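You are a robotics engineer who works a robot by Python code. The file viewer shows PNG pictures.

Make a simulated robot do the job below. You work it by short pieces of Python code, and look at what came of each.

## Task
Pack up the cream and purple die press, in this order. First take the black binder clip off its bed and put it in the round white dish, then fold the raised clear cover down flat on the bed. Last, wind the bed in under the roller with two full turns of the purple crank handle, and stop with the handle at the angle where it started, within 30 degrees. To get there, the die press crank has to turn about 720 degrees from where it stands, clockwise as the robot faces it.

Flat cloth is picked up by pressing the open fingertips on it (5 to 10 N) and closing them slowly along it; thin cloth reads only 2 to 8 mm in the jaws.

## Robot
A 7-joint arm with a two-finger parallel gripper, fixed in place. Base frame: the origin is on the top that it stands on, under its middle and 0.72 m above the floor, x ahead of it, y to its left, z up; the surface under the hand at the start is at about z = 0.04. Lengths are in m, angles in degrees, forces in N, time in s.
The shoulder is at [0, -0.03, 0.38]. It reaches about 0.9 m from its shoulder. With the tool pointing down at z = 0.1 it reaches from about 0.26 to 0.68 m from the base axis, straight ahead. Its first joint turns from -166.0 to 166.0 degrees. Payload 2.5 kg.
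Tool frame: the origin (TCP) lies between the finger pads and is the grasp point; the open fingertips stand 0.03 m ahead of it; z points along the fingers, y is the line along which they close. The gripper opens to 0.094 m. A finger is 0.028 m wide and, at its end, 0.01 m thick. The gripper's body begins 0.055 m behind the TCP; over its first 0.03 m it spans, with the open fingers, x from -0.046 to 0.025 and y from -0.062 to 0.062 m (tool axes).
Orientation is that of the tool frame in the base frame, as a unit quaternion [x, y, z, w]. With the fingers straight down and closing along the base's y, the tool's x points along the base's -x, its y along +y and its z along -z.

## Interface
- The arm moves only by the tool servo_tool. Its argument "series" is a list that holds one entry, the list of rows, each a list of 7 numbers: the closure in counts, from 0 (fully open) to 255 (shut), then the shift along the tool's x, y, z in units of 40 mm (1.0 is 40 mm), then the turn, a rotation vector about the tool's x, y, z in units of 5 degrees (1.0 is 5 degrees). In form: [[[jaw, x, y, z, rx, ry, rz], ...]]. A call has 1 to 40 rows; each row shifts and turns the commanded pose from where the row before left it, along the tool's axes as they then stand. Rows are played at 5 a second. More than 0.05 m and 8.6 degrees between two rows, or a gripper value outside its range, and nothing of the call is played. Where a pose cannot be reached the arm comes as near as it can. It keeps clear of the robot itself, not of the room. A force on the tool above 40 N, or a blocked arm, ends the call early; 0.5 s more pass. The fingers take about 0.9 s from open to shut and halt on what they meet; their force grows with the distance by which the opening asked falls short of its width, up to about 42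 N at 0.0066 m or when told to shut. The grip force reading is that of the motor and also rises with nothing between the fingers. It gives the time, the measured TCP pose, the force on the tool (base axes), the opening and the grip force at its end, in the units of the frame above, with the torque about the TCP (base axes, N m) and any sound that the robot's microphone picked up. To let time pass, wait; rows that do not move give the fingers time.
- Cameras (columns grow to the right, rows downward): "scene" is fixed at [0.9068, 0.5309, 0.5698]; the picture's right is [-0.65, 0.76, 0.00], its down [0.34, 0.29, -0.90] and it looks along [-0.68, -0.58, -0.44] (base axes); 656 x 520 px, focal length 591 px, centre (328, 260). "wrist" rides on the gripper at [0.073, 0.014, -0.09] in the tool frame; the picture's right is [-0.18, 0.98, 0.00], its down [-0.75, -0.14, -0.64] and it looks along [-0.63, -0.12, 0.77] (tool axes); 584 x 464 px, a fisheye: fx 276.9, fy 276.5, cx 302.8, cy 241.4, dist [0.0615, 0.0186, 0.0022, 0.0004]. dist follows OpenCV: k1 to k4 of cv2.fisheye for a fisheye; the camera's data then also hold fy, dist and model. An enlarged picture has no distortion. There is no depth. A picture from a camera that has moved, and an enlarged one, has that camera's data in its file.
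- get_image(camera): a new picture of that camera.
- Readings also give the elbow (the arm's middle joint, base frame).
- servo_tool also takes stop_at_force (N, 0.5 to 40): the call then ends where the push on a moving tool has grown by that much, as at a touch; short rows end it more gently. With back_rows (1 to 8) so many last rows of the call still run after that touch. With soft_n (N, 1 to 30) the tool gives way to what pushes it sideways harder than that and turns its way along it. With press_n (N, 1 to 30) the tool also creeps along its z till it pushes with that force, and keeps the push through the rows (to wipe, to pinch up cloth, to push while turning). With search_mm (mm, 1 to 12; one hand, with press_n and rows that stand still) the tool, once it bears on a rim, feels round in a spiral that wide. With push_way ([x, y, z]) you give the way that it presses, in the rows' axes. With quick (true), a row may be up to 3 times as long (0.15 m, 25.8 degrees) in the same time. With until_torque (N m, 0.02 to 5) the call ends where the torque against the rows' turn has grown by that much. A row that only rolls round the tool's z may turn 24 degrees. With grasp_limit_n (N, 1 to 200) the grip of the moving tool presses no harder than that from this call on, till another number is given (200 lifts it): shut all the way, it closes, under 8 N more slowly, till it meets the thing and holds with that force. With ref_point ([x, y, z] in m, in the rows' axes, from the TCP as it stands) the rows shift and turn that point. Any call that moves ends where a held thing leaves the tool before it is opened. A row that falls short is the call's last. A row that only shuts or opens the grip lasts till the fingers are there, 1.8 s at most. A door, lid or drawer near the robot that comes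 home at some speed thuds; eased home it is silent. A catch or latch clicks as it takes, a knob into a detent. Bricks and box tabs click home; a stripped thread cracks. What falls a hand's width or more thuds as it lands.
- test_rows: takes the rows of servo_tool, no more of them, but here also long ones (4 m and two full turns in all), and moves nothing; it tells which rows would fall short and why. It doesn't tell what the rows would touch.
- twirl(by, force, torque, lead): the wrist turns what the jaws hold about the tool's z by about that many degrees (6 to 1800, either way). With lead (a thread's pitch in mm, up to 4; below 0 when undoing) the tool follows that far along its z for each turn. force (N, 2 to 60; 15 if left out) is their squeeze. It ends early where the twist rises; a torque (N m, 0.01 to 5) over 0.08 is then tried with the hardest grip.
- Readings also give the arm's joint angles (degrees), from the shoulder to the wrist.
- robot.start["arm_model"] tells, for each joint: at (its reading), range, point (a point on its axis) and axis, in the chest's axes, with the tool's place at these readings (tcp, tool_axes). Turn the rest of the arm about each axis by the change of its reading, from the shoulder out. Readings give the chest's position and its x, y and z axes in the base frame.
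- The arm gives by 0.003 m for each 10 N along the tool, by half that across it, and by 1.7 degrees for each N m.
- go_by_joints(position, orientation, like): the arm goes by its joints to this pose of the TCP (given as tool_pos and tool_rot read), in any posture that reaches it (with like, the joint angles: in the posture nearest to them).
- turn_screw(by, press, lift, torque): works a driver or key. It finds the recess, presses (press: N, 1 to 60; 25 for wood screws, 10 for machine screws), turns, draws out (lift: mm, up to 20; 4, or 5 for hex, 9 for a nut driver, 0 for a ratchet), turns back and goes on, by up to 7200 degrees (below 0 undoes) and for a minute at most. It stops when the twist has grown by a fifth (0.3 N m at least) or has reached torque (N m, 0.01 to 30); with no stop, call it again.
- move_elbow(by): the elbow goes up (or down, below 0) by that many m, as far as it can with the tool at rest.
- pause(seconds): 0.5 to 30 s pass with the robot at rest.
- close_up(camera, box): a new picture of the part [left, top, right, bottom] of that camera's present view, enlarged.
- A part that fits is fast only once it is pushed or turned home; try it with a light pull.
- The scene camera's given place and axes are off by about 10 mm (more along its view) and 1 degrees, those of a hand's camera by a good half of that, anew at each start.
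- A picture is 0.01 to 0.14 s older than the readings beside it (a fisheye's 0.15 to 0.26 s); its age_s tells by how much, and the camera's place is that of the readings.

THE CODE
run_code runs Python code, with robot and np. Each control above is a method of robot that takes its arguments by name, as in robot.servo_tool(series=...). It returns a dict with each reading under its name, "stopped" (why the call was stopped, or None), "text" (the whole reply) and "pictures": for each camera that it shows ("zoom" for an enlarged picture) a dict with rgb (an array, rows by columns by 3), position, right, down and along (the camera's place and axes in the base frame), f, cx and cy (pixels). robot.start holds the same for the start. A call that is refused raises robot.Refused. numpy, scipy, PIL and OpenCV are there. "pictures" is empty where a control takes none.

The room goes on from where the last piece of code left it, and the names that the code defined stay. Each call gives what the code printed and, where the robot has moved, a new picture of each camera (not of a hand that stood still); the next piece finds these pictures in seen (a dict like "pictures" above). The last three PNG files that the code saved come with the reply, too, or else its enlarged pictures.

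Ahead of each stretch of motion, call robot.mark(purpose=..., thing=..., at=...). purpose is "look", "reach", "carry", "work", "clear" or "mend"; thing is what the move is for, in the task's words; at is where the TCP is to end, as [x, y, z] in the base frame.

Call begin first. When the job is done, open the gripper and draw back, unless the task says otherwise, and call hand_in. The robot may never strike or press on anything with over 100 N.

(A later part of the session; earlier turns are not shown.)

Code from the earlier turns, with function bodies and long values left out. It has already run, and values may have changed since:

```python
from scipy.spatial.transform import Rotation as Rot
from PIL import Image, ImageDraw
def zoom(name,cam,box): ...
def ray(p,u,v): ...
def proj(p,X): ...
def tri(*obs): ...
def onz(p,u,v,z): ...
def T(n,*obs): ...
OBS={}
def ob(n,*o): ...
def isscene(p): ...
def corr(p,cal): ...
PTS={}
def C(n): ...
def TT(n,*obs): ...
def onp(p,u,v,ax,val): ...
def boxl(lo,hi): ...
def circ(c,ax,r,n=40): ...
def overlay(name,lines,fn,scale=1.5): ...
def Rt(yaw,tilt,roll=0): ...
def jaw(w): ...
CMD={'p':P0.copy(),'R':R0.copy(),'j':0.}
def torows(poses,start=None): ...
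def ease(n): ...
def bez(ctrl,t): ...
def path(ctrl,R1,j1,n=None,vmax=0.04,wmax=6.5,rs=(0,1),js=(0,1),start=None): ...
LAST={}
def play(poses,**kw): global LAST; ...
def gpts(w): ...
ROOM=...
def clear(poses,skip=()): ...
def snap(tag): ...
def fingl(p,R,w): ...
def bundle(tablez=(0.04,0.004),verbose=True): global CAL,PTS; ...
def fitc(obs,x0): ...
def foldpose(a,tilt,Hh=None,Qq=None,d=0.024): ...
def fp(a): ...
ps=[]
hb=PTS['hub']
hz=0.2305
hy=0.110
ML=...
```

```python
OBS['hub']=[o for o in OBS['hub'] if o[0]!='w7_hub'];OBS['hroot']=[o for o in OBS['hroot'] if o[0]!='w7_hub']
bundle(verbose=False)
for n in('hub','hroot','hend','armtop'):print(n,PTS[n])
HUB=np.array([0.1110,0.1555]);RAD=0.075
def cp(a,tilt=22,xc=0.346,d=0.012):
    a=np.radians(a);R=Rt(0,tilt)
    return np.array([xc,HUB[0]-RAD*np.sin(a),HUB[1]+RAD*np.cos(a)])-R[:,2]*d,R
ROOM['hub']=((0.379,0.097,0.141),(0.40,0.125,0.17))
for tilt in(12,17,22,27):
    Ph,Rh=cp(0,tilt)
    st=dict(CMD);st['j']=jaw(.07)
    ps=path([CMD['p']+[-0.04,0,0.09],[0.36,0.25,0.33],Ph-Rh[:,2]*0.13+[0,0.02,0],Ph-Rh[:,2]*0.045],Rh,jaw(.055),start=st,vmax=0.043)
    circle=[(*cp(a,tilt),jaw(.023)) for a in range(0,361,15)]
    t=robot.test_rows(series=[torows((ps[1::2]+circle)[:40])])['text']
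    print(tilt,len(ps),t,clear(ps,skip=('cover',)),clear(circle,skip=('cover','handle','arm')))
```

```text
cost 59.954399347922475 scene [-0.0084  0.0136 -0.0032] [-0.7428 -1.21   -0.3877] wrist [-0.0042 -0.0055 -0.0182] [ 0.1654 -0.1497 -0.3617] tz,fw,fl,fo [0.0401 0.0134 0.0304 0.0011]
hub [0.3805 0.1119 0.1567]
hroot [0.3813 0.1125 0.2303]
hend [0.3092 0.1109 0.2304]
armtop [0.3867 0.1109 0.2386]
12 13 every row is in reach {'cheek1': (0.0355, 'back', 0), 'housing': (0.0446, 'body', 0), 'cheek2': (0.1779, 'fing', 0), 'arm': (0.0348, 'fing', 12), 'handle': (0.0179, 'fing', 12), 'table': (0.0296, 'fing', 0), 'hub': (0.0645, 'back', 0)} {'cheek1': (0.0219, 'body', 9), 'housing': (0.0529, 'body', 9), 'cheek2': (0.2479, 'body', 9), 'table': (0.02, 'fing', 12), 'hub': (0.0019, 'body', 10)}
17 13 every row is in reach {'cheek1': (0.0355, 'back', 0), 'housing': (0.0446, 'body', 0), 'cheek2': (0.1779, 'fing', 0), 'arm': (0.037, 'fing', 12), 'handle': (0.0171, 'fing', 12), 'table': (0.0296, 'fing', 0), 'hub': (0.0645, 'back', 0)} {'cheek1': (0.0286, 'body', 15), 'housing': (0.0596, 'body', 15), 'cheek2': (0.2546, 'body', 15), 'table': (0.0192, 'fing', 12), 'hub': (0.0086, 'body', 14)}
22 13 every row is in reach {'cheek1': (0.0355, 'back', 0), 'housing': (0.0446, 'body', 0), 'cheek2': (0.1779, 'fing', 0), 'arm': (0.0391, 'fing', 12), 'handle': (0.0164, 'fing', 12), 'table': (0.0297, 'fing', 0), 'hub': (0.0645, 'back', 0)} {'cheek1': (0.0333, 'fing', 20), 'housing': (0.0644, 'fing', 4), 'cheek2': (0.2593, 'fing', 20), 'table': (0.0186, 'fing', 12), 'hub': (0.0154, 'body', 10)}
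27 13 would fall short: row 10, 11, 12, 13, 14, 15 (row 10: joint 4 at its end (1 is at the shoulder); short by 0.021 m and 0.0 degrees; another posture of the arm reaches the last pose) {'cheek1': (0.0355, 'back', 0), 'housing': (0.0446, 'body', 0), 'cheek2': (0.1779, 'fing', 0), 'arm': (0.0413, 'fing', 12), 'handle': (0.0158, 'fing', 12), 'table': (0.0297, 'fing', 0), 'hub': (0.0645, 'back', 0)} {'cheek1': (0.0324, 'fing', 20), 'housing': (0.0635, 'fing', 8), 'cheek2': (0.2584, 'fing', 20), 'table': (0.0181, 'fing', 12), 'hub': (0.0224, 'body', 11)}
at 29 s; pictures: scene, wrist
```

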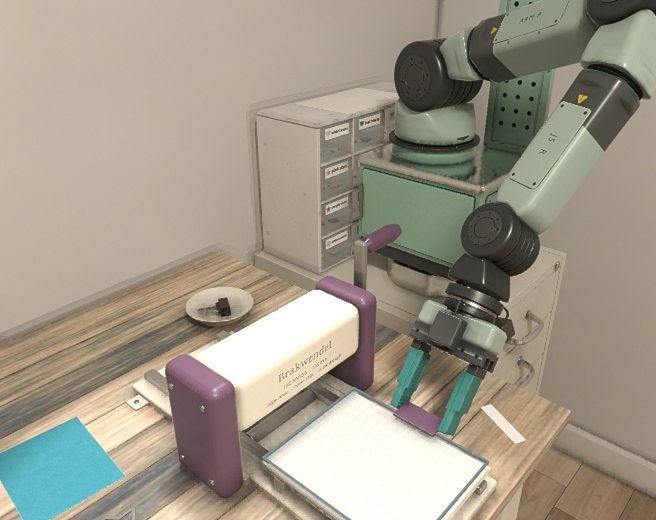

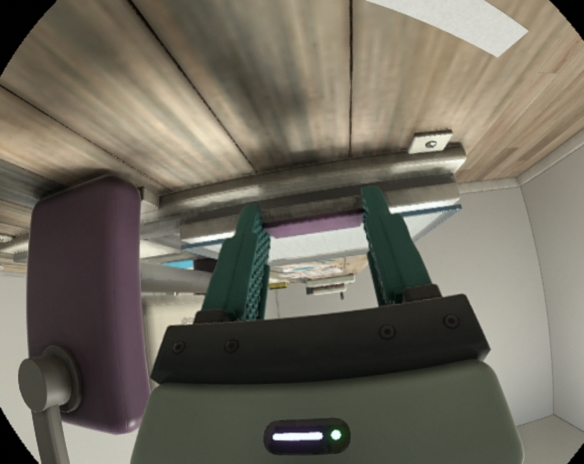

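```python
HUB=np.array([0.1112,0.1560]);RAD=0.0747
def cp(a,tilt=19.5,xc=0.345,d=0.012):
    a=np.radians(a);R=Rt(0,tilt)
    return np.array([xc,HUB[0]-RAD*np.sin(a),HUB[1]+RAD*np.cos(a)])-R[:,2]*d,R
p,R=CMD['p'].copy(),CMD['R']
r=play([(p+[0,0,-0.0012],R,255),(p+[0,0,-0.0024],R,255)])
robot.mark(purpose='clear',thing='clear cover',at=CMD['p'].tolist())
r=play([(CMD['p'].copy(),R,jaw(0.072))])
Ph,Rh=cp(0)
ps=path([CMD['p']+[-0.05,0,0.09],[0.36,0.25,0.33],Ph-Rh[:,2]*0.13+[0,0.02,0],Ph-Rh[:,2]*0.045],Rh,jaw(.055),vmax=0.036,js=(0.3,0.9))
print(clear(ps,skip=('cover',)))
if r['opening']>0.066:
    robot.mark(purpose='reach',thing='purple crank handle',at=Ph.tolist())
    r=play(ps)
snap('9')
zoom('w9','wrist',[190,20,450,300]);zoom('s9','scene',[300,150,470,300]);zoom('s9c','scene',[240,350,500,520])
```

```text
t: 29.9
tool_pos: [0.4276, 0.2546, 0.0963]
tool_rot: [0.0, 0.94, 0.0, 0.342]
wrist_force: [1.5, -1.8, 7.1]
ft_torque: [-0.08, -0.06, 0.01]
opening: 0.0559
grip_force: 7.3
joint angles: [-78.9, 66.0, -43.0, 116.2, -10.9, -14.9, 76.1]
elbow: [0.0909, 0.3016, 0.5057]
joints allow a turn about the tool's z of: [260.0, -230.0]
chest position: [0.0001, -0.0004, 0.3809]
chest axes: [[1.0, 0.0, 0.0001], [0.0, 1.0, 0.0001], [-0.0001, -0.0001, 1.0]]
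err [-0.0002  0.      0.0019] [-0.1468 -0.3622  0.0685]
t: 31.1
tool_pos: [0.4275, 0.2543, 0.0967]
tool_rot: [0.0, 0.94, -0.001, 0.342]
wrist_force: [-0.3, 0.6, 0.4]
mean force: [0.18, 0.08, 0.08]
ft_torque: [0.03, 0.02, 0.04]
opening: 0.0719
grip_force: 0.1
joint angles: [-79.0, 66.0, -43.0, 116.2, -10.8, -15.0, 76.1]
elbow: [0.0909, 0.3016, 0.5057]
joints allow a turn about the tool's z of: [260.0, -230.0]
chest position: [0.0001, -0.0004, 0.3809]
chest axes: [[1.0, 0.0, 0.0], [0.0, 1.0, 0.0], [0.0, 0.0, 1.0]]
err [-0.0003 -0.0003  0.0023] [-0.2546 -0.362   0.0297]
{'cheek1': (0.0354, 'back', 0), 'housing': (0.0445, 'body', 0), 'cheek2': (0.1771, 'fing', 0), 'arm': (0.0388, 'fing', 15), 'handle': (0.0166, 'fing', 15), 'table': (0.0254, 'fing', 0), 'hub': (0.0645, 'back', 0)}
t: 35.5
tool_pos: [0.3228, 0.1116, 0.2856]
tool_rot: [-0.001, 0.985, -0.002, 0.172]
wrist_force: [-0.5, 0.1, -0.1]
ft_torque: [-0.01, -0.01, -0.02]
opening: 0.0544
grip_force: 0.1
joint angles: [-44.3, 8.8, -15.9, 140.2, -27.9, 15.6, 54.8]
elbow: [0.071, 0.0288, 0.7374]
joints allow a turn about the tool's z of: [90.0, -270.0]
chest position: [0.0001, -0.0004, 0.3809]
chest axes: [[1.0, 0.0, 0.0], [0.0, 1.0, 0.0], [0.0, 0.0, 1.0]]
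err [-0.0032  0.0004  0.0012] [-0.2453 -0.3102  0.0741]
w9 {'f': 452.9, 'cx': 250.0, 'cy': 478.6, 'rgb': (584, 584, 3)}
s9 {'f': 2049.1, 'cx': 130.4, 'cy': 381.3, 'rgb': (520, 656, 3)}
s9c {'f': 1491.4, 'cx': 222.0, 'cy': -136.0, 'rgb': (520, 656, 3)}
at 35 s; pictures: scene, wrist, 103_zoom.png, 104_zoom.png, 105_zoom.png
```

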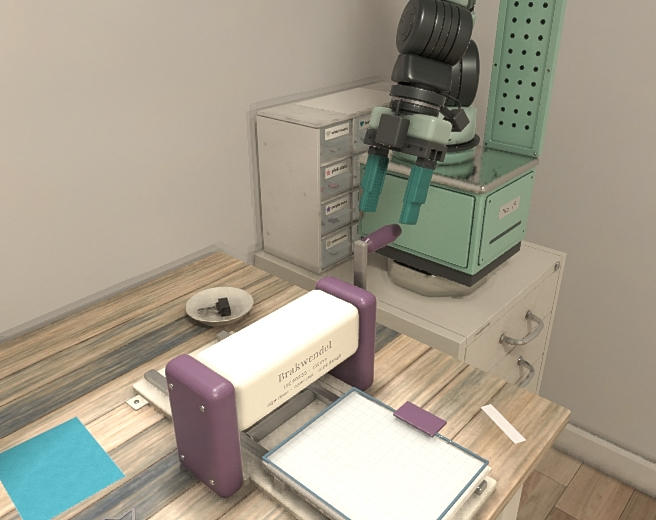

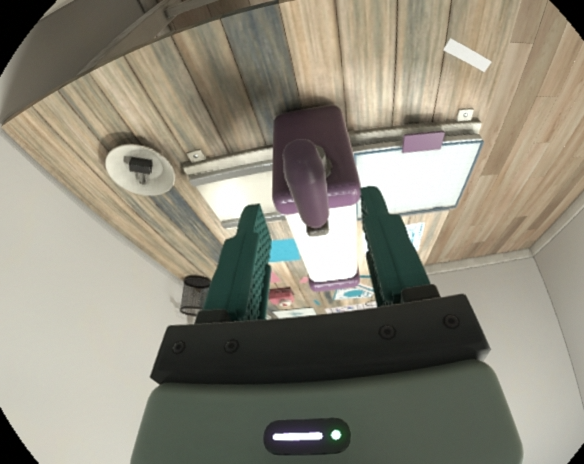

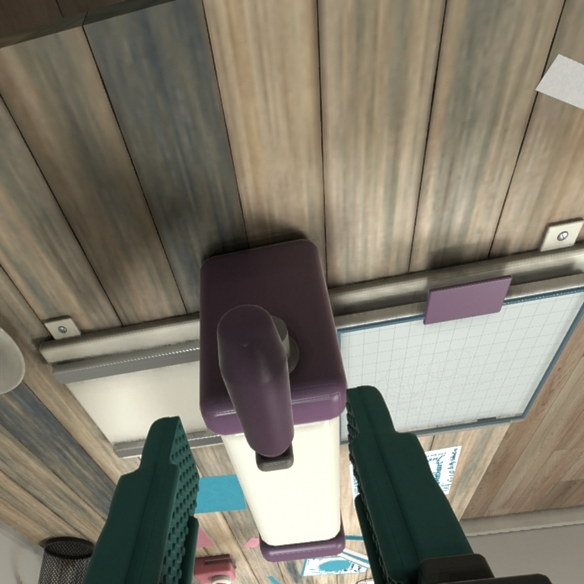

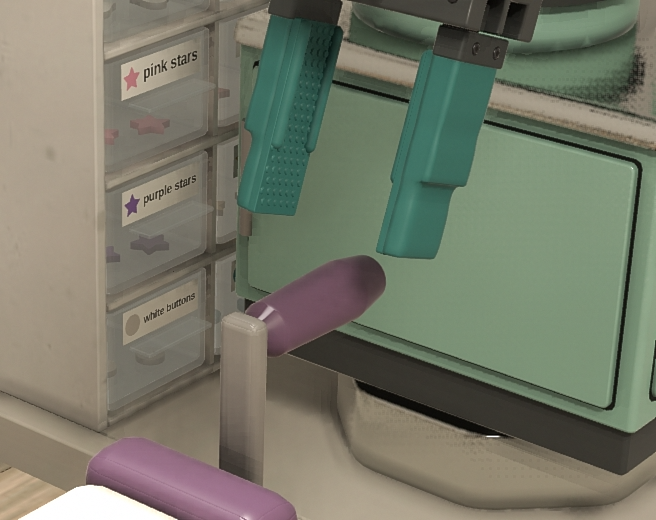

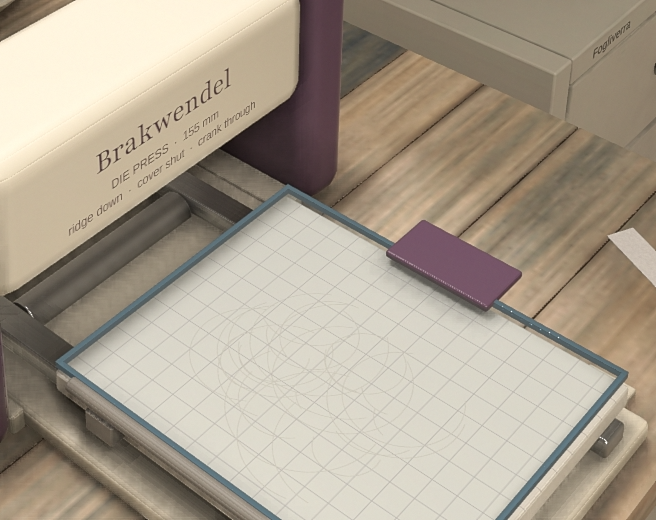

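```python
print('cover corners',onp(C('s9c'),289,187,1,0.1625),onp(C('s9c'),59,361,1,0.1625))
print('handle end/arm top pred',proj(C('w9'),PTS['hend']),proj(C('w9'),PTS['armtop']))
robot.mark(purpose='reach',thing='purple crank handle',at=Ph.tolist())
r=play(path([Ph],Rh,jaw(0.045),n=5))
if not r['stopped']:
    r=play([(Ph,Rh,255)],grasp_limit_n=28)
snap('10')
zoom('w10','wrist',[210,110,430,330]);zoom('s10','scene',[310,170,460,290])
```

```text
cover corners [0.4582 0.1625 0.0781] [0.6135 0.1625 0.079 ]
handle end/arm top pred [247.2612 324.8508] [277.4748 466.1527]
t: 36.9
tool_pos: [0.3383, 0.111, 0.243]
tool_rot: [-0.001, 0.985, -0.003, 0.171]
wrist_force: [0.0, -0.7, 0.0]
ft_torque: [-0.01, 0.0, 0.01]
opening: 0.0458
grip_force: 0.1
joint angles: [-45.4, 17.8, -19.4, 139.8, -30.8, 6.9, 57.8]
elbow: [0.1108, 0.0665, 0.7182]
joints allow a turn about the tool's z of: [220.0, -270.0]
chest position: [0.0001, -0.0004, 0.3809]
chest axes: [[1.0, 0.0, 0.0], [0.0, 1.0, 0.0], [0.0, 0.0, 1.0]]
err [-0.0027 -0.0002  0.001 ] [-0.3583 -0.1972  0.0547]
t: 38.2
tool_pos: [0.3387, 0.1096, 0.2429]
tool_rot: [0.001, 0.985, -0.003, 0.172]
wrist_force: [-1.2, -6.2, 1.9]
mean force: [-0.65, -2.57, 0.78]
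ft_torque: [-0.08, 0.06, 0.06]
opening: 0.0249
grip_force: 25.1
joint angles: [-45.4, 17.7, -19.6, 139.9, -30.9, 6.8, 57.8]
elbow: [0.11, 0.0654, 0.7174]
joints allow a turn about the tool's z of: [220.0, -270.0]
chest position: [0.0001, -0.0004, 0.3809]
chest axes: [[1.0, 0.0, 0.0], [0.0, 1.0, 0.0], [0.0, 0.0, 1.0]]
err [-0.0023 -0.0016  0.0009] [-0.3194 -0.3102 -0.1712]
w10 {'f': 657.2, 'cx': 242.0, 'cy': 353.6, 'rgb': (584, 584, 3)}
s10 {'f': 2561.4, 'cx': 81.0, 'cy': 390.0, 'rgb': (520, 656, 3)}
at 38 s; pictures: scene, wrist, 111_zoom.png, 112_zoom.png
```

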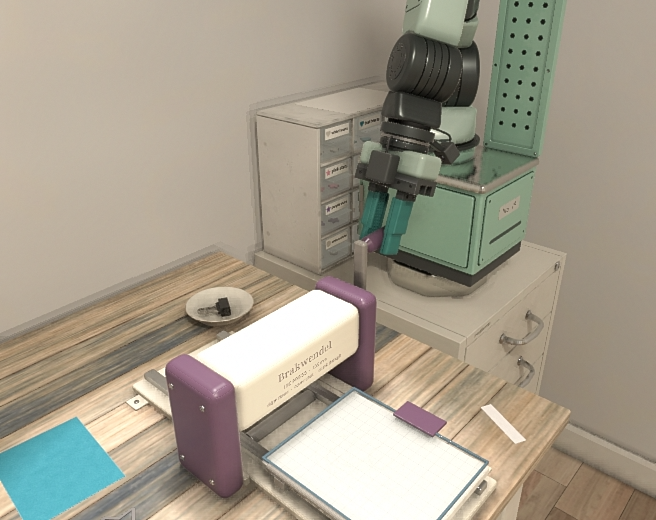

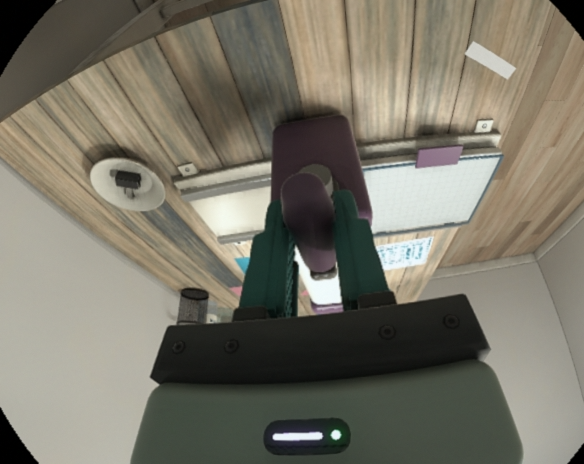

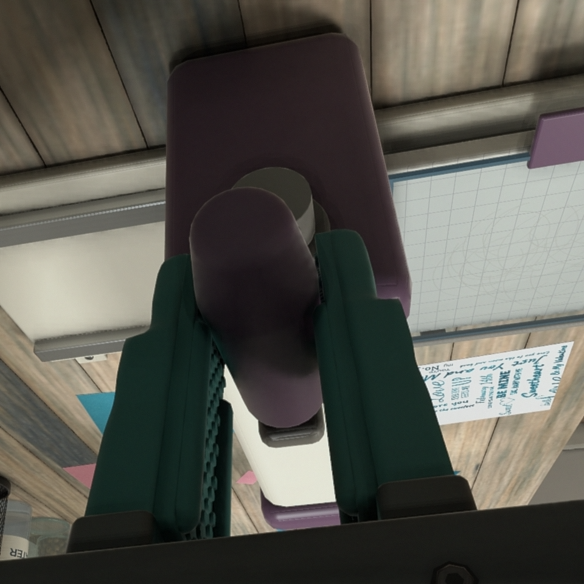

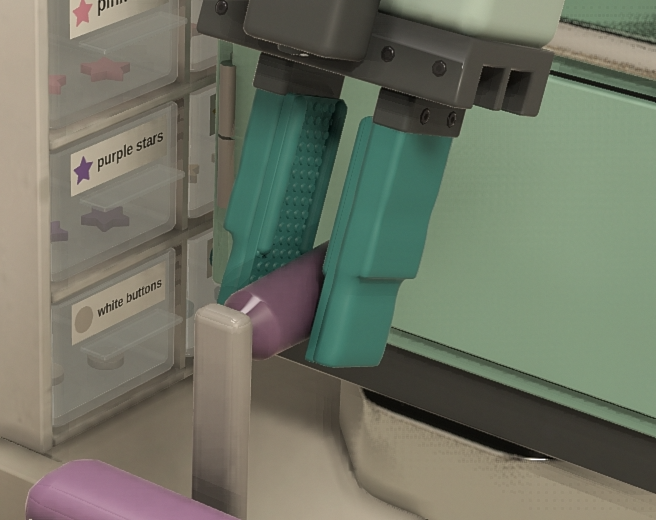

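```python
HUB=np.array([0.1100,0.1560]);RAD=0.0747
def arc(a0,a1,step=11.,ramp=3):
    n=int(np.ceil(abs(a1-a0)/step))+ramp
    w=np.array([min(1,(i+1)/(ramp+1),(n-i)/(ramp+1)) for i in range(n)])
    A=a0+(a1-a0)*np.cumsum(w)/w.sum()
    return [(*cp(a),255) for a in A]
def ang():
    p=np.array(LAST['tool_pos']);R=Rot.from_quat(LAST['tool_rot']).as_matrix();c=p+R[:,2]*0.012
    return np.degrees(np.arctan2(-(c[1]-HUB[0]),c[2]-HUB[1])),np.hypot(c[1]-HUB[0],c[2]-HUB[1]),c
robot.mark(purpose='work',thing='purple crank handle',at=cp(720)[0].tolist())
r=play(arc(0,90,step=9,ramp=2))
print(ang())
snap('11')
zoom('w11','wrist',[210,110,430,330]);zoom('s11','scene',[200,200,520,520])
```

```text
t: 40.9
tool_pos: [0.3407, 0.0349, 0.1712]
tool_rot: [-0.001, 0.985, 0.003, 0.171]
wrist_force: [-0.6, -1.7, 4.6]
ft_torque: [0.29, -0.01, 0.02]
opening: 0.0242
grip_force: 23.6
joint angles: [-37.5, 31.5, -26.8, 145.6, -32.2, -16.1, 49.2]
elbow: [0.1817, 0.0896, 0.6728]
joints allow a turn about the tool's z of: [250.0, -280.0]
chest position: [0.0001, -0.0004, 0.3809]
chest axes: [[1.0, 0.0, 0.0001], [0.0, 1.0, 0.0], [-0.0001, 0.0, 1.0]]
err [-0.0003 -0.0004  0.0039] [ 0.3195 -0.1972  0.1712]
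(np.float64(87.0224845718561), np.float64(0.07512635754637408), array([0.3447, 0.035 , 0.1599]))
w11 {'f': 657.2, 'cx': 242.0, 'cy': 353.6, 'rgb': (584, 584, 3)}
s11 {'f': 960.5, 'cx': 276.0, 'cy': 97.5, 'rgb': (520, 656, 3)}
at 41 s; pictures: scene, wrist, 117_zoom.png, 118_zoom.png
```

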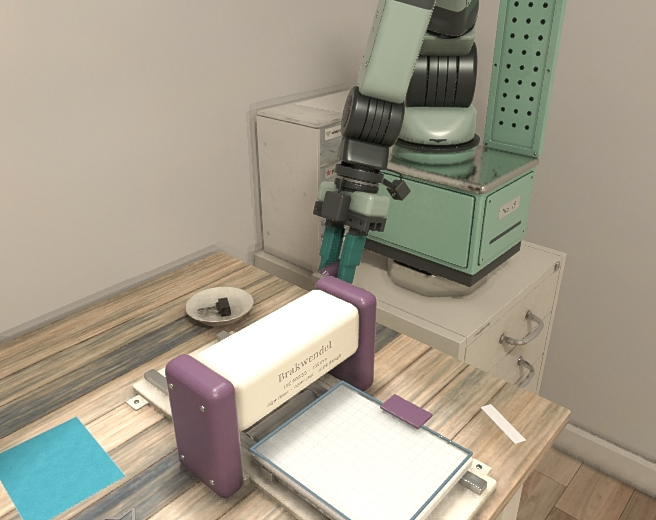

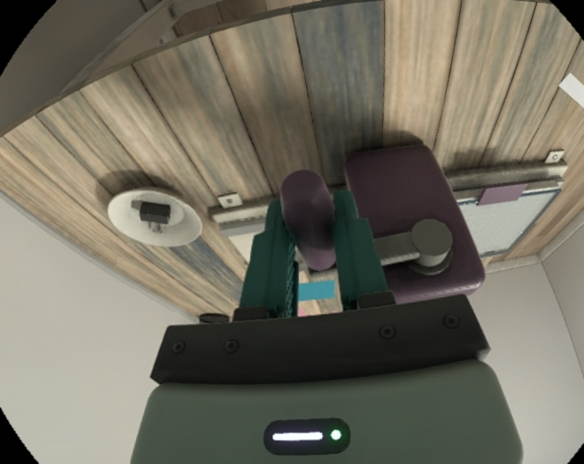

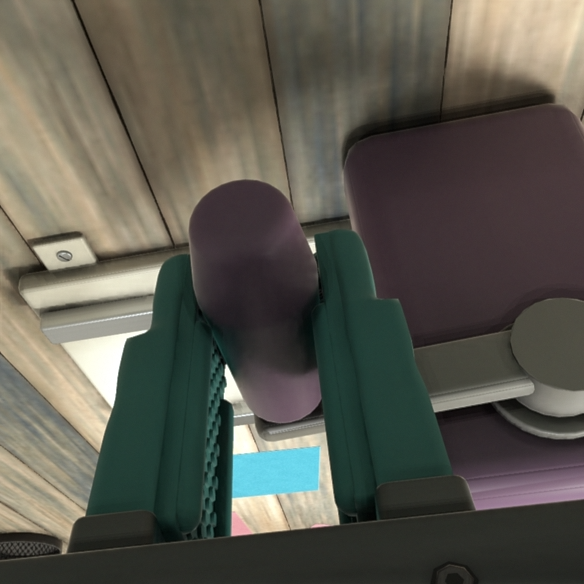

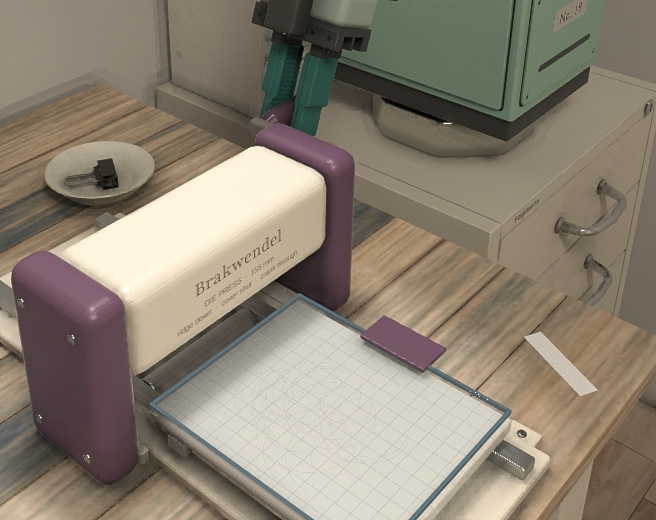

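```python
r=play(arc(90,290,step=10,ramp=2))
print(ang())
snap('12')
zoom('w12','wrist',[210,110,430,330]);zoom('s12','scene',[200,200,520,520])
```

```text
t: 45.7
tool_pos: [0.3405, 0.1825, 0.1919]
tool_rot: [0.0, 0.985, 0.006, 0.174]
wrist_force: [2.2, -1.4, -2.1]
ft_torque: [0.4, -0.07, 0.03]
opening: 0.0239
grip_force: 25.2
joint angles: [-58.3, 31.0, -23.6, 133.8, -13.7, 1.3, 53.3]
elbow: [0.1276, 0.1455, 0.6764]
joints allow a turn about the tool's z of: [210.0, -290.0]
chest position: [0.0001, -0.0004, 0.3809]
chest axes: [[1.0, 0.0, -0.0001], [0.0, 1.0, 0.0], [0.0001, 0.0, 1.0]]
err [-0.0005  0.0023 -0.001 ] [ 0.6774 -0.5359  0.1164]
(np.float64(-71.2722519624834), np.float64(0.07670280172340994), array([0.3446, 0.1826, 0.1806]))
w12 {'f': 657.2, 'cx': 242.0, 'cy': 353.6, 'rgb': (584, 584, 3)}
s12 {'f': 960.5, 'cx': 276.0, 'cy': 97.5, 'rgb': (520, 656, 3)}
at 46 s; pictures: scene, wrist, 123_zoom.png, 124_zoom.png
```

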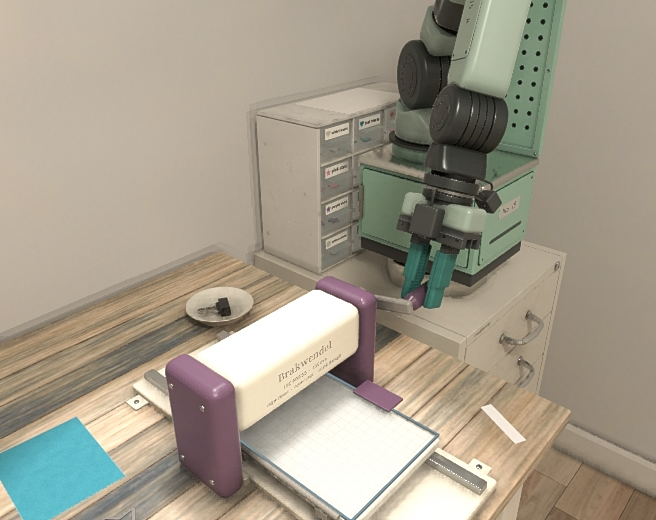

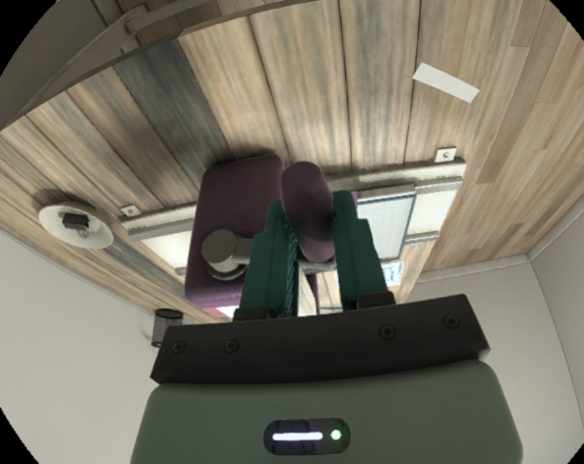

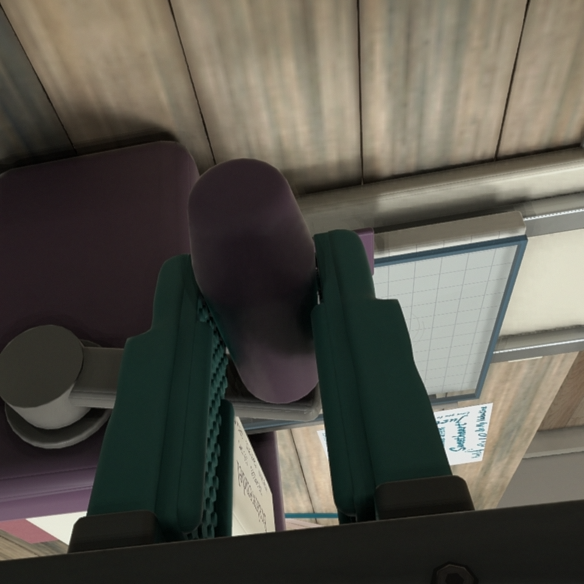

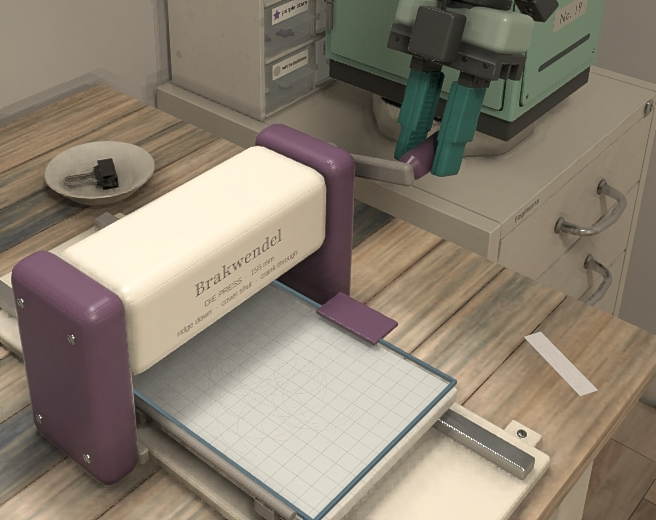

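```python
def handle_state(wn,u,v):
    X=onp(C(wn),u,v,0,0.3815);a=np.degrees(np.arctan2(-(X[1]-0.111),X[2]-0.156));return X,a,np.hypot(X[1]-.111,X[2]-.156)
print(handle_state('w10',288,412),handle_state('w11',287,406),handle_state('w12',283,388))
X=onp(C('s12'),409,176,0,0.386);print(X,np.degrees(np.arctan2(-(X[1]-0.111),X[2]-0.156)))
print('bed end y',onz(C('s9c'),625,374,0.078),onz(C('s11'),509,412,0.078),onz(C('s12'),455,382,0.078))
zoom('s12h','scene',[350,250,470,345])
```

```text
(array([0.3815, 0.1118, 0.2316]), np.float64(-0.6273711039584152), np.float64(0.0756492162784946)) (array([0.3815, 0.0363, 0.1593]), np.float64(87.46521870159484), np.float64(0.07473387164211719)) (array([0.3815, 0.183 , 0.1748]), np.float64(-75.35274995514503), np.float64(0.0744105579051456))
[0.386  0.1896 0.173 ] -77.78409473015506
bed end y [0.4586 0.3472 0.078 ] [0.4592 0.3279 0.078 ] [0.4592 0.2857 0.078 ]
s12h {'f': 3231.3, 'cx': -120.3, 'cy': 55.0, 'rgb': (520, 656, 3)}
at 46 s; pictures: 126_zoom.png
```

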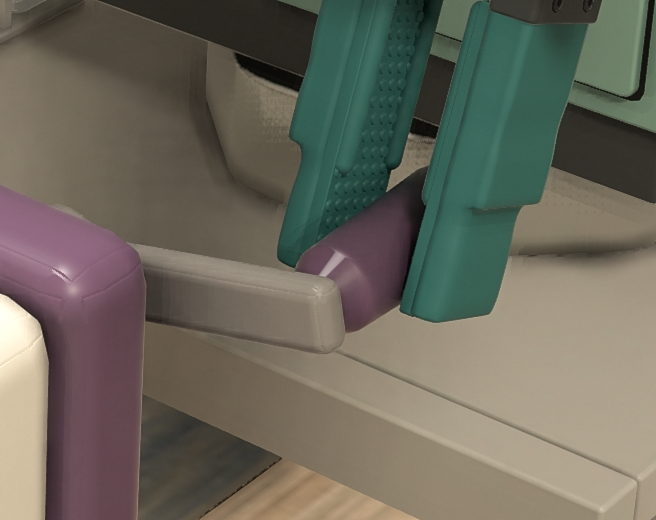

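```python
cp0=cp
def cp(a,**k):
    p,R=cp0(a,**k)
    if 480<=a<=720:p=p+[0,0,-0.004*np.sin(np.pi*(a-480)/240)**2]
    return p,R
HUB=np.array([0.1104,0.1560])
r=play(arc(290,640,step=10,ramp=2))
print(ang())
snap('13')
zoom('w13','wrist',[210,110,430,330]);zoom('s13','scene',[120,200,520,520])
```

```text
t: 48.0
tool_pos: [0.3399, 0.11, 0.2488]
tool_rot: [0.003, 0.984, 0.013, 0.175]
wrist_force: [0.0, -0.9, 1.3]
ft_torque: [-0.05, -0.02, 0.0]
opening: 0.024
grip_force: 25.8
joint angles: [-45.8, 16.6, -21.1, 140.2, -17.1, 5.7, 43.4]
elbow: [0.1068, 0.0616, 0.7211]
joints allow a turn about the tool's z of: [220.0, -270.0]
chest position: [0.0001, -0.0004, 0.3809]
chest axes: [[1.0, 0.0, 0.0], [0.0, 1.0, 0.0], [0.0, 0.0, 1.0]]
stops so far: 1, the hardest at 55 N
stopped in row 10: the force on the tool passed its limit at 55 N (the readings are from after the stop); the commanded pose is now the measured one
err [-0.0011 -0.074   0.0715] [ 1.5272 -0.6687 -0.0866]
(np.float64(0.07400175232891612), np.float64(0.08153982011761891), array([0.344 , 0.1103, 0.2375]))
w13 {'f': 657.2, 'cx': 242.0, 'cy': 353.6, 'rgb': (584, 584, 3)}
s13 {'f': 960.5, 'cx': 341.0, 'cy': 97.5, 'rgb': (520, 656, 3)}
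at 48 s; hardest force stop 55 N; pictures: scene, wrist, 130_zoom.png, 131_zoom.png
```

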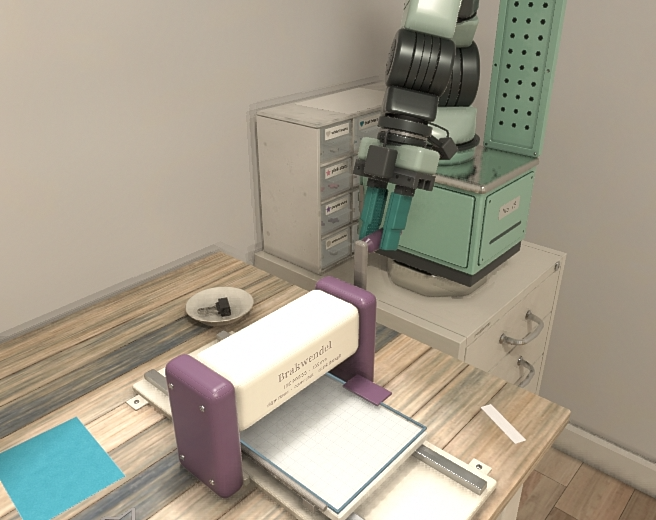

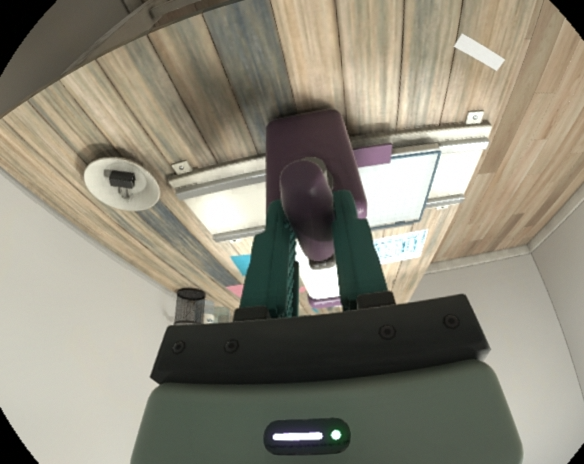

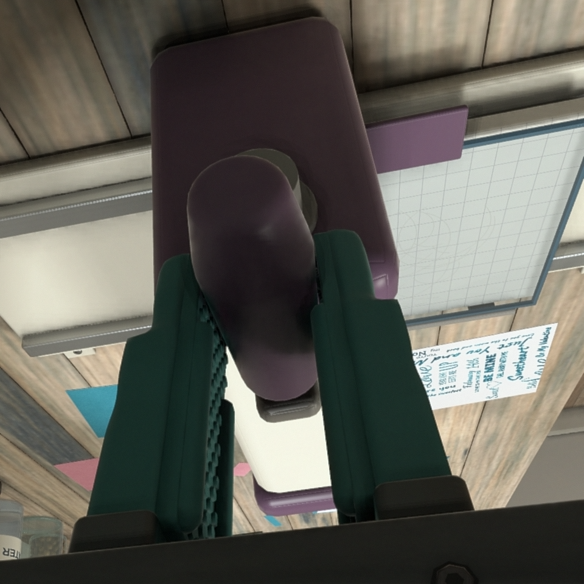

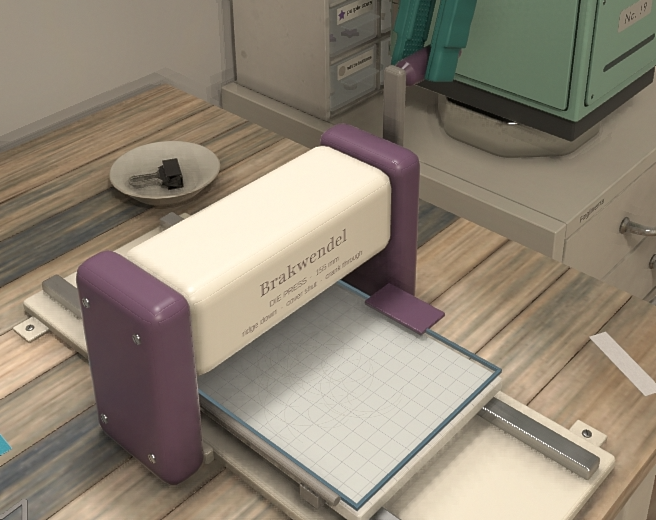

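```python
print('bed end',onz(C('s13'),500,371,0.078))
print(handle_state('w13',285,385))
for z in(0.081,0.084):
    print('tab corners',onz(C('s9c'),423,221,z),onz(C('s9c'),521,273,z),onz(C('s9c'),388,252,z),onz(C('s9c'),487,306,z))
zoom('s13t','scene',[310,345,420,432]);zoom('s13u','scene',[220,390,330,477]);zoom('w13t','wrist',[330,120,450,240])
```

```text
bed end [0.4592 0.2692 0.078 ]
(array([0.3815, 0.1115, 0.2299]), np.float64(-0.3667465057071925), np.float64(0.07389149291755406))
tab corners [0.438  0.2289 0.081 ] [0.4377 0.2831 0.081 ] [0.4667 0.2292 0.081 ] [0.466  0.2829 0.081 ]
tab corners [0.441  0.2308 0.084 ] [0.4408 0.2847 0.084 ] [0.4695 0.231  0.084 ] [0.4688 0.2845 0.084 ]
s13t {'f': 3525.1, 'cx': 107.3, 'cy': -506.3, 'rgb': (520, 656, 3)}
s13u {'f': 3525.1, 'cx': 644.1, 'cy': -774.7, 'rgb': (520, 656, 3)}
w13t {'f': 1143.6, 'cx': -112.6, 'cy': 582.3, 'rgb': (584, 584, 3)}
at 48 s; pictures: 133_zoom.png, 134_zoom.png, 135_zoom.png
```

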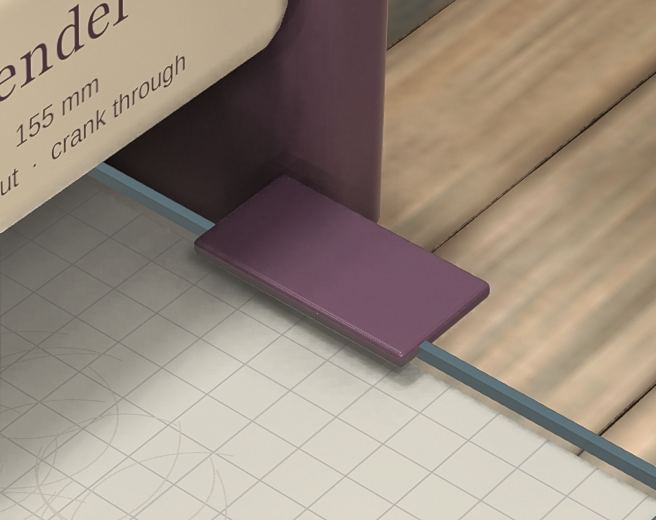

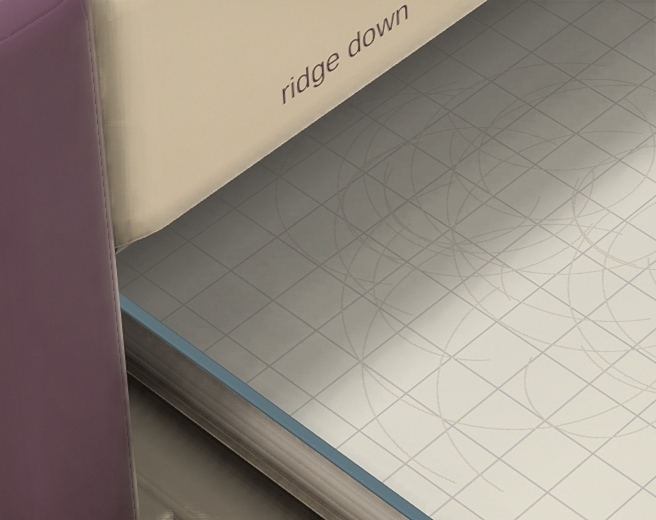

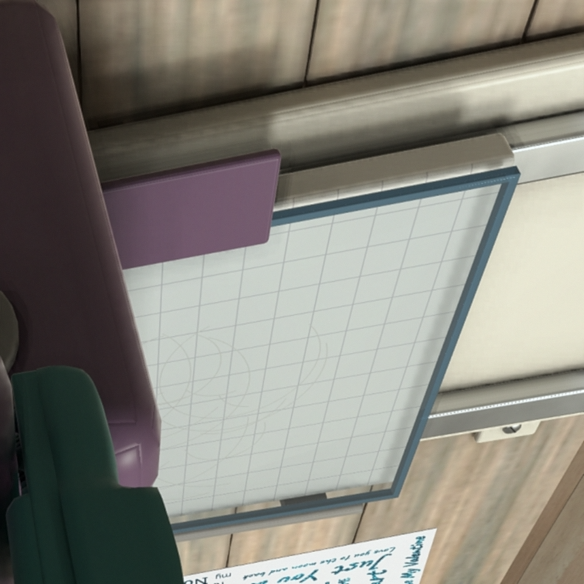

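```python
from scipy.spatial import ConvexHull
def rbox(lo,hi,r):
    import itertools
    lo=np.array(lo)+r;hi=np.array(hi)-r
    u=np.random.default_rng(0).normal(size=(500,3));u/=np.linalg.norm(u,axis=1)[:,None]
    return np.where(u>0,hi,lo)+u*r
def sil(name,P):
    p=C(name);d=P-p['position'];c=np.c_[d@p['right'],d@p['down'],d@p['along']];q=c[:,:2]/c[:,2:]
    h=ConvexHull(q).vertices;h=np.r_[h,h[0]]
    return [[P[a],P[b]] for a,b in zip(h[:-1],h[1:])]
def ov2(name,lines,fn,box,scale):
    p=C(name);im=Image.fromarray(p['rgb']).crop(box);im=im.resize((int(im.width*scale),int(im.height*scale)),Image.LANCZOS);d=ImageDraw.Draw(im)
    for L in lines:
        L=np.array(L,float)
        if len(L)==2: L=np.linspace(L[0],L[1],12)
        d.line([tuple((proj(p,X)-box[:2])*scale) for X in L],fill=(255,255,0),width=1)
    im.save(fn)
ch=rbox((0.402,0.0665,0.04),(0.432,0.1545,0.19),0.01)
tabL=boxl((0.4355,0.2265-0.078,0.078),(0.468,0.2817-0.078,0.082))
ov2('W2',sil('W2',ch),'a.png',(0,140,260,440),3)
ov2('s13t',sil('s13t',ch)+tabL,'b.png',(0,0,656,520),1.4)
ov2('W1',sil('W1',ch),'c.png',(50,100,290,340),3.5)
```

```text
at 48 s; pictures: a.png, b.png, c.png
```

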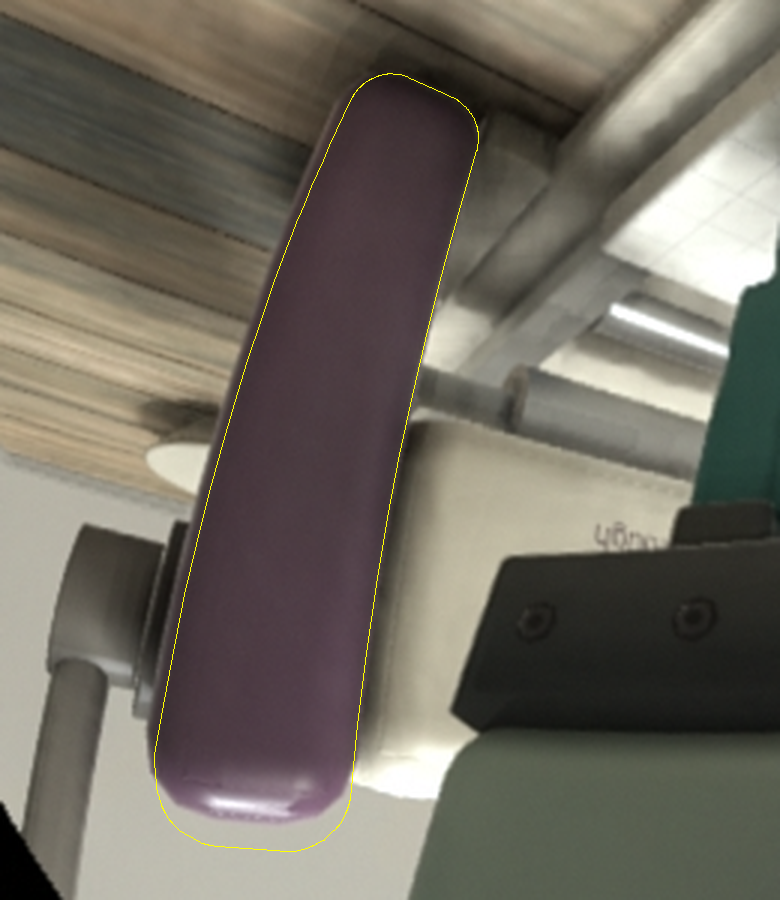

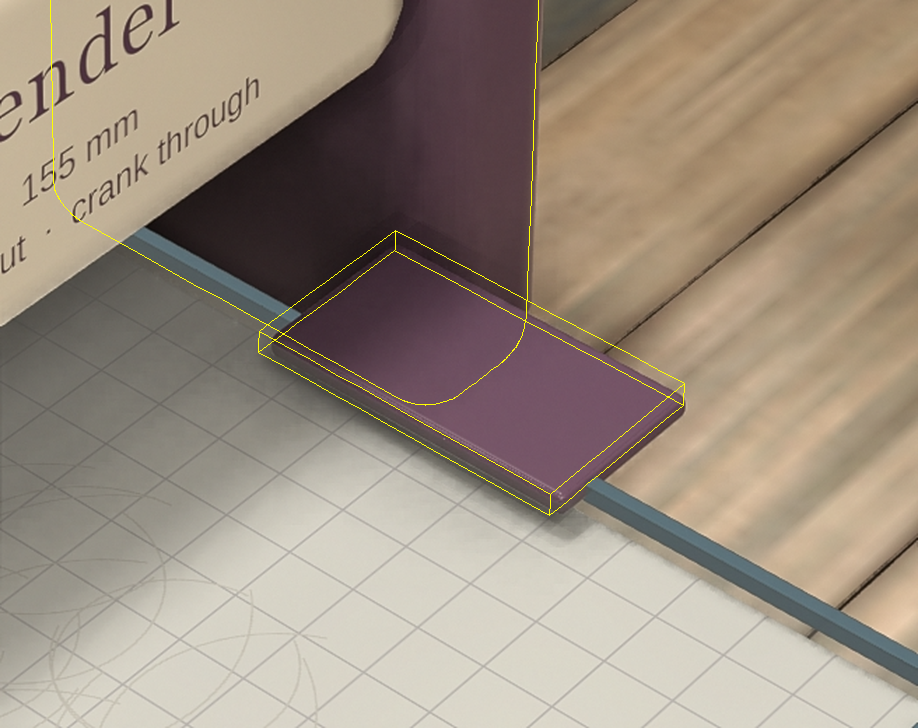

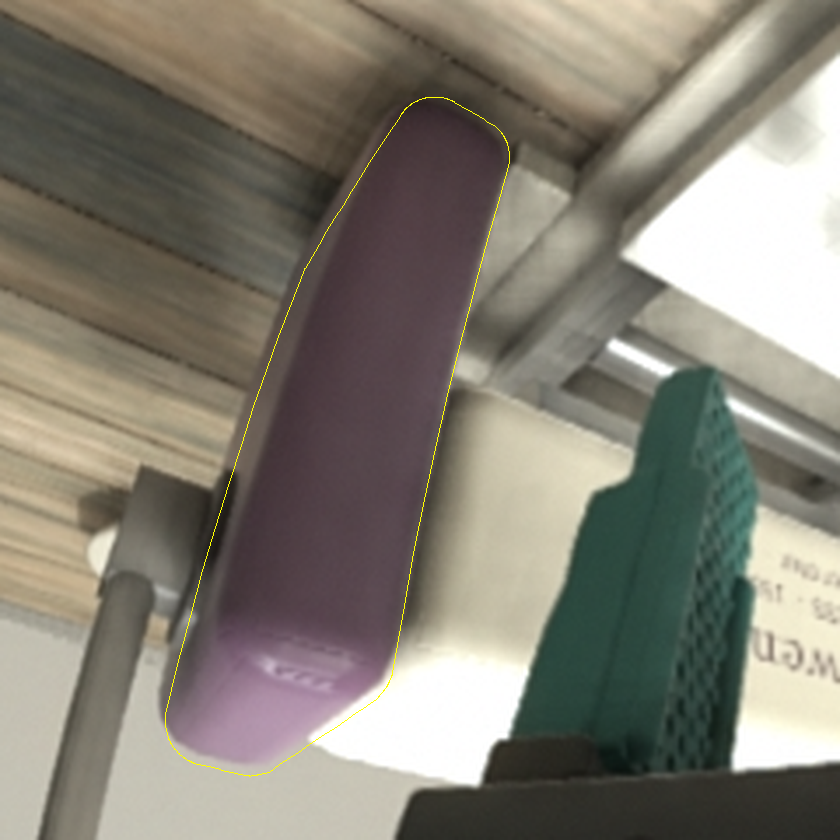

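```python
cp=cp0
HUB=np.array([0.1102,0.1555]);RAD=0.0752
Ph,Rh=cp(360)
robot.mark(purpose='mend',thing='purple crank handle',at=Ph.tolist())
r=play([(CMD['p'].copy(),CMD['R'],jaw(0.032))])
r=play(path([Ph],Rh,jaw(0.032),n=2))
r=play([(Ph,Rh,255)],grasp_limit_n=17)
robot.mark(purpose='work',thing='purple crank handle',at=cp(720)[0].tolist())
r=play([(*cp(a),255) for a in (364,369,374,379,384,389)],stop_at_force=18)
print(ang())
snap('14')
zoom('w14','wrist',[210,110,430,330]);zoom('s14','scene',[120,200,520,520])
```

```text
t: 48.8
tool_pos: [0.3392, 0.1109, 0.2502]
tool_rot: [0.001, 0.984, 0.013, 0.176]
wrist_force: [0.2, -0.7, 0.3]
mean force: [0.19, -0.5, -0.16]
ft_torque: [-0.03, -0.02, -0.02]
opening: 0.0322
grip_force: 0.1
joint angles: [-46.2, 16.6, -21.4, 140.2, -17.1, 5.7, 43.6]
elbow: [0.1066, 0.0608, 0.7183]
joints allow a turn about the tool's z of: [220.0, -270.0]
chest position: [0.0001, -0.0004, 0.3809]
chest axes: [[1.0, 0.0, 0.0], [0.0, 1.0, 0.0], [0.0, 0.0, 1.0]]
stops so far: 1, the hardest at 55 N
err [-0.0007  0.0009  0.0014] [-0.0405 -0.1158  0.2242]
t: 49.7
tool_pos: [0.3404, 0.1108, 0.2418]
tool_rot: [-0.002, 0.985, -0.002, 0.171]
wrist_force: [-0.1, 0.0, -0.9]
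ft_torque: [0.08, -0.02, 0.02]
opening: 0.0322
grip_force: 0.1
joint angles: [-48.5, 18.5, -23.4, 139.5, -17.7, 6.2, 44.4]
elbow: [0.1096, 0.0709, 0.7161]
joints allow a turn about the tool's z of: [220.0, -270.0]
chest position: [0.0001, -0.0004, 0.3809]
chest axes: [[1.0, 0.0, 0.0], [0.0, 1.0, 0.0], [0.0, 0.0, 1.0]]
stops so far: 1, the hardest at 55 N
err [-0.0006  0.0006 -0.0002] [-0.2648 -0.1972  0.1871]
t: 50.6
tool_pos: [0.3404, 0.1107, 0.2417]
tool_rot: [-0.002, 0.985, -0.003, 0.171]
wrist_force: [-0.4, 0.1, 1.2]
mean force: [0.39, -0.25, 0.3]
ft_torque: [0.01, -0.02, -0.03]
opening: 0.025
grip_force: 16.5
joint angles: [-48.6, 18.5, -23.4, 139.5, -17.7, 6.2, 44.4]
elbow: [0.1102, 0.0704, 0.7157]
joints allow a turn about the tool's z of: [220.0, -270.0]
chest position: [0.0001, -0.0004, 0.3809]
chest axes: [[1.0, 0.0, 0.0], [0.0, 1.0, 0.0], [0.0, 0.0, 1.0]]
stops so far: 1, the hardest at 55 N
err [-0.0006  0.0005 -0.0003] [-0.3777 -0.1972  0.1677]
t: 52.5
tool_pos: [0.3404, 0.0756, 0.2348]
tool_rot: [0.0, 0.986, 0.003, 0.169]
wrist_force: [-0.4, 2.7, 5.8]
ft_torque: [0.29, 0.05, -0.03]
opening: 0.024
grip_force: 15.9
joint angles: [-37.9, 17.9, -18.8, 142.3, -18.8, 2.4, 39.4]
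elbow: [0.1213, 0.0514, 0.7191]
joints allow a turn about the tool's z of: [230.0, -270.0]
chest position: [0.0001, -0.0004, 0.3809]
chest axes: [[1.0, 0.0, 0.0001], [0.0, 1.0, 0.0], [-0.0001, 0.0, 1.0]]
stops so far: 1, the hardest at 55 N
err [-0.0006  0.0019  0.0022] [0.3387 0.0481 0.0582]
(np.float64(26.925614454825656), np.float64(0.07625114733302389), array([0.3444, 0.0757, 0.2235]))
w14 {'f': 657.2, 'cx': 242.0, 'cy': 353.6, 'rgb': (584, 584, 3)}
s14 {'f': 960.5, 'cx': 341.0, 'cy': 97.5, 'rgb': (520, 656, 3)}
at 53 s; pictures: scene, wrist, 142_zoom.png, 143_zoom.png
```

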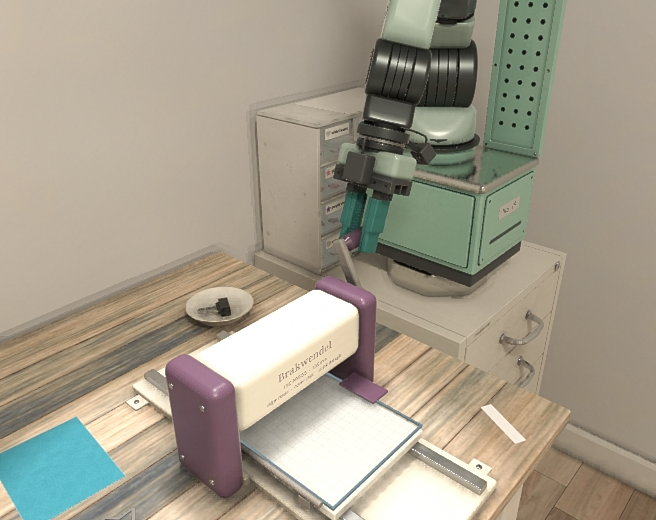

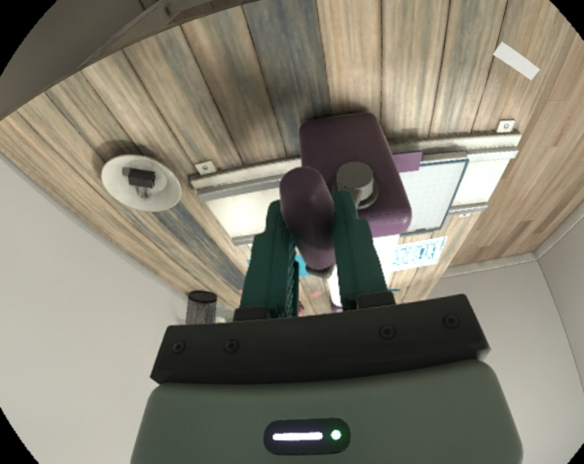

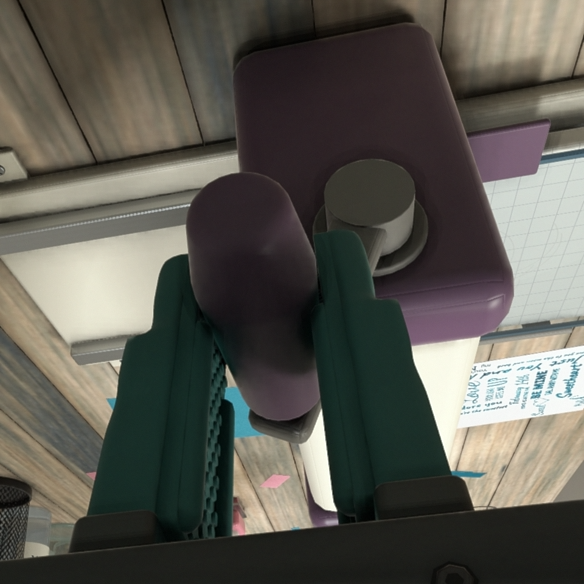

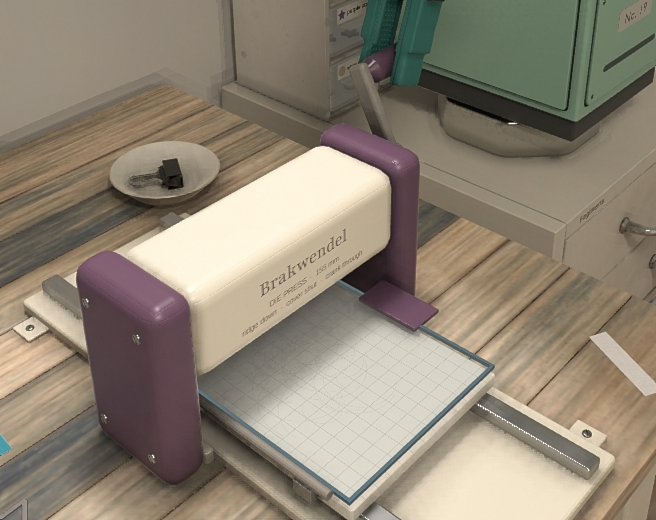

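```python
r=play(arc(389,640,step=9,ramp=2))
print(ang())
snap('15')
zoom('w15','wrist',[210,110,430,330]);zoom('s15','scene',[120,200,520,520])
```

```text
t: 58.9
tool_pos: [0.3412, 0.1838, 0.1785]
tool_rot: [-0.002, 0.986, -0.002, 0.169]
wrist_force: [1.1, -4.3, 0.4]
ft_torque: [0.04, -0.04, 0.01]
opening: 0.024
grip_force: 15.9
joint angles: [-58.0, 33.4, -23.1, 132.6, -1.5, 1.1, 41.3]
elbow: [0.1343, 0.156, 0.6669]
joints allow a turn about the tool's z of: [210.0, -300.0]
chest position: [0.0001, -0.0004, 0.3809]
chest axes: [[1.0, 0.0, -0.0001], [0.0, 1.0, 0.0], [0.0001, 0.0, 1.0]]
stops so far: 1, the hardest at 55 N
err [ 0.0002 -0.0005 -0.0014] [-0.2646  0.0481  0.187 ]
(np.float64(-80.97405552329303), np.float64(0.0744831082736105), array([0.3452, 0.1838, 0.1672]))
w15 {'f': 657.2, 'cx': 242.0, 'cy': 353.6, 'rgb': (584, 584, 3)}
s15 {'f': 960.5, 'cx': 341.0, 'cy': 97.5, 'rgb': (520, 656, 3)}
at 59 s; pictures: scene, wrist, 148_zoom.png, 149_zoom.png
```

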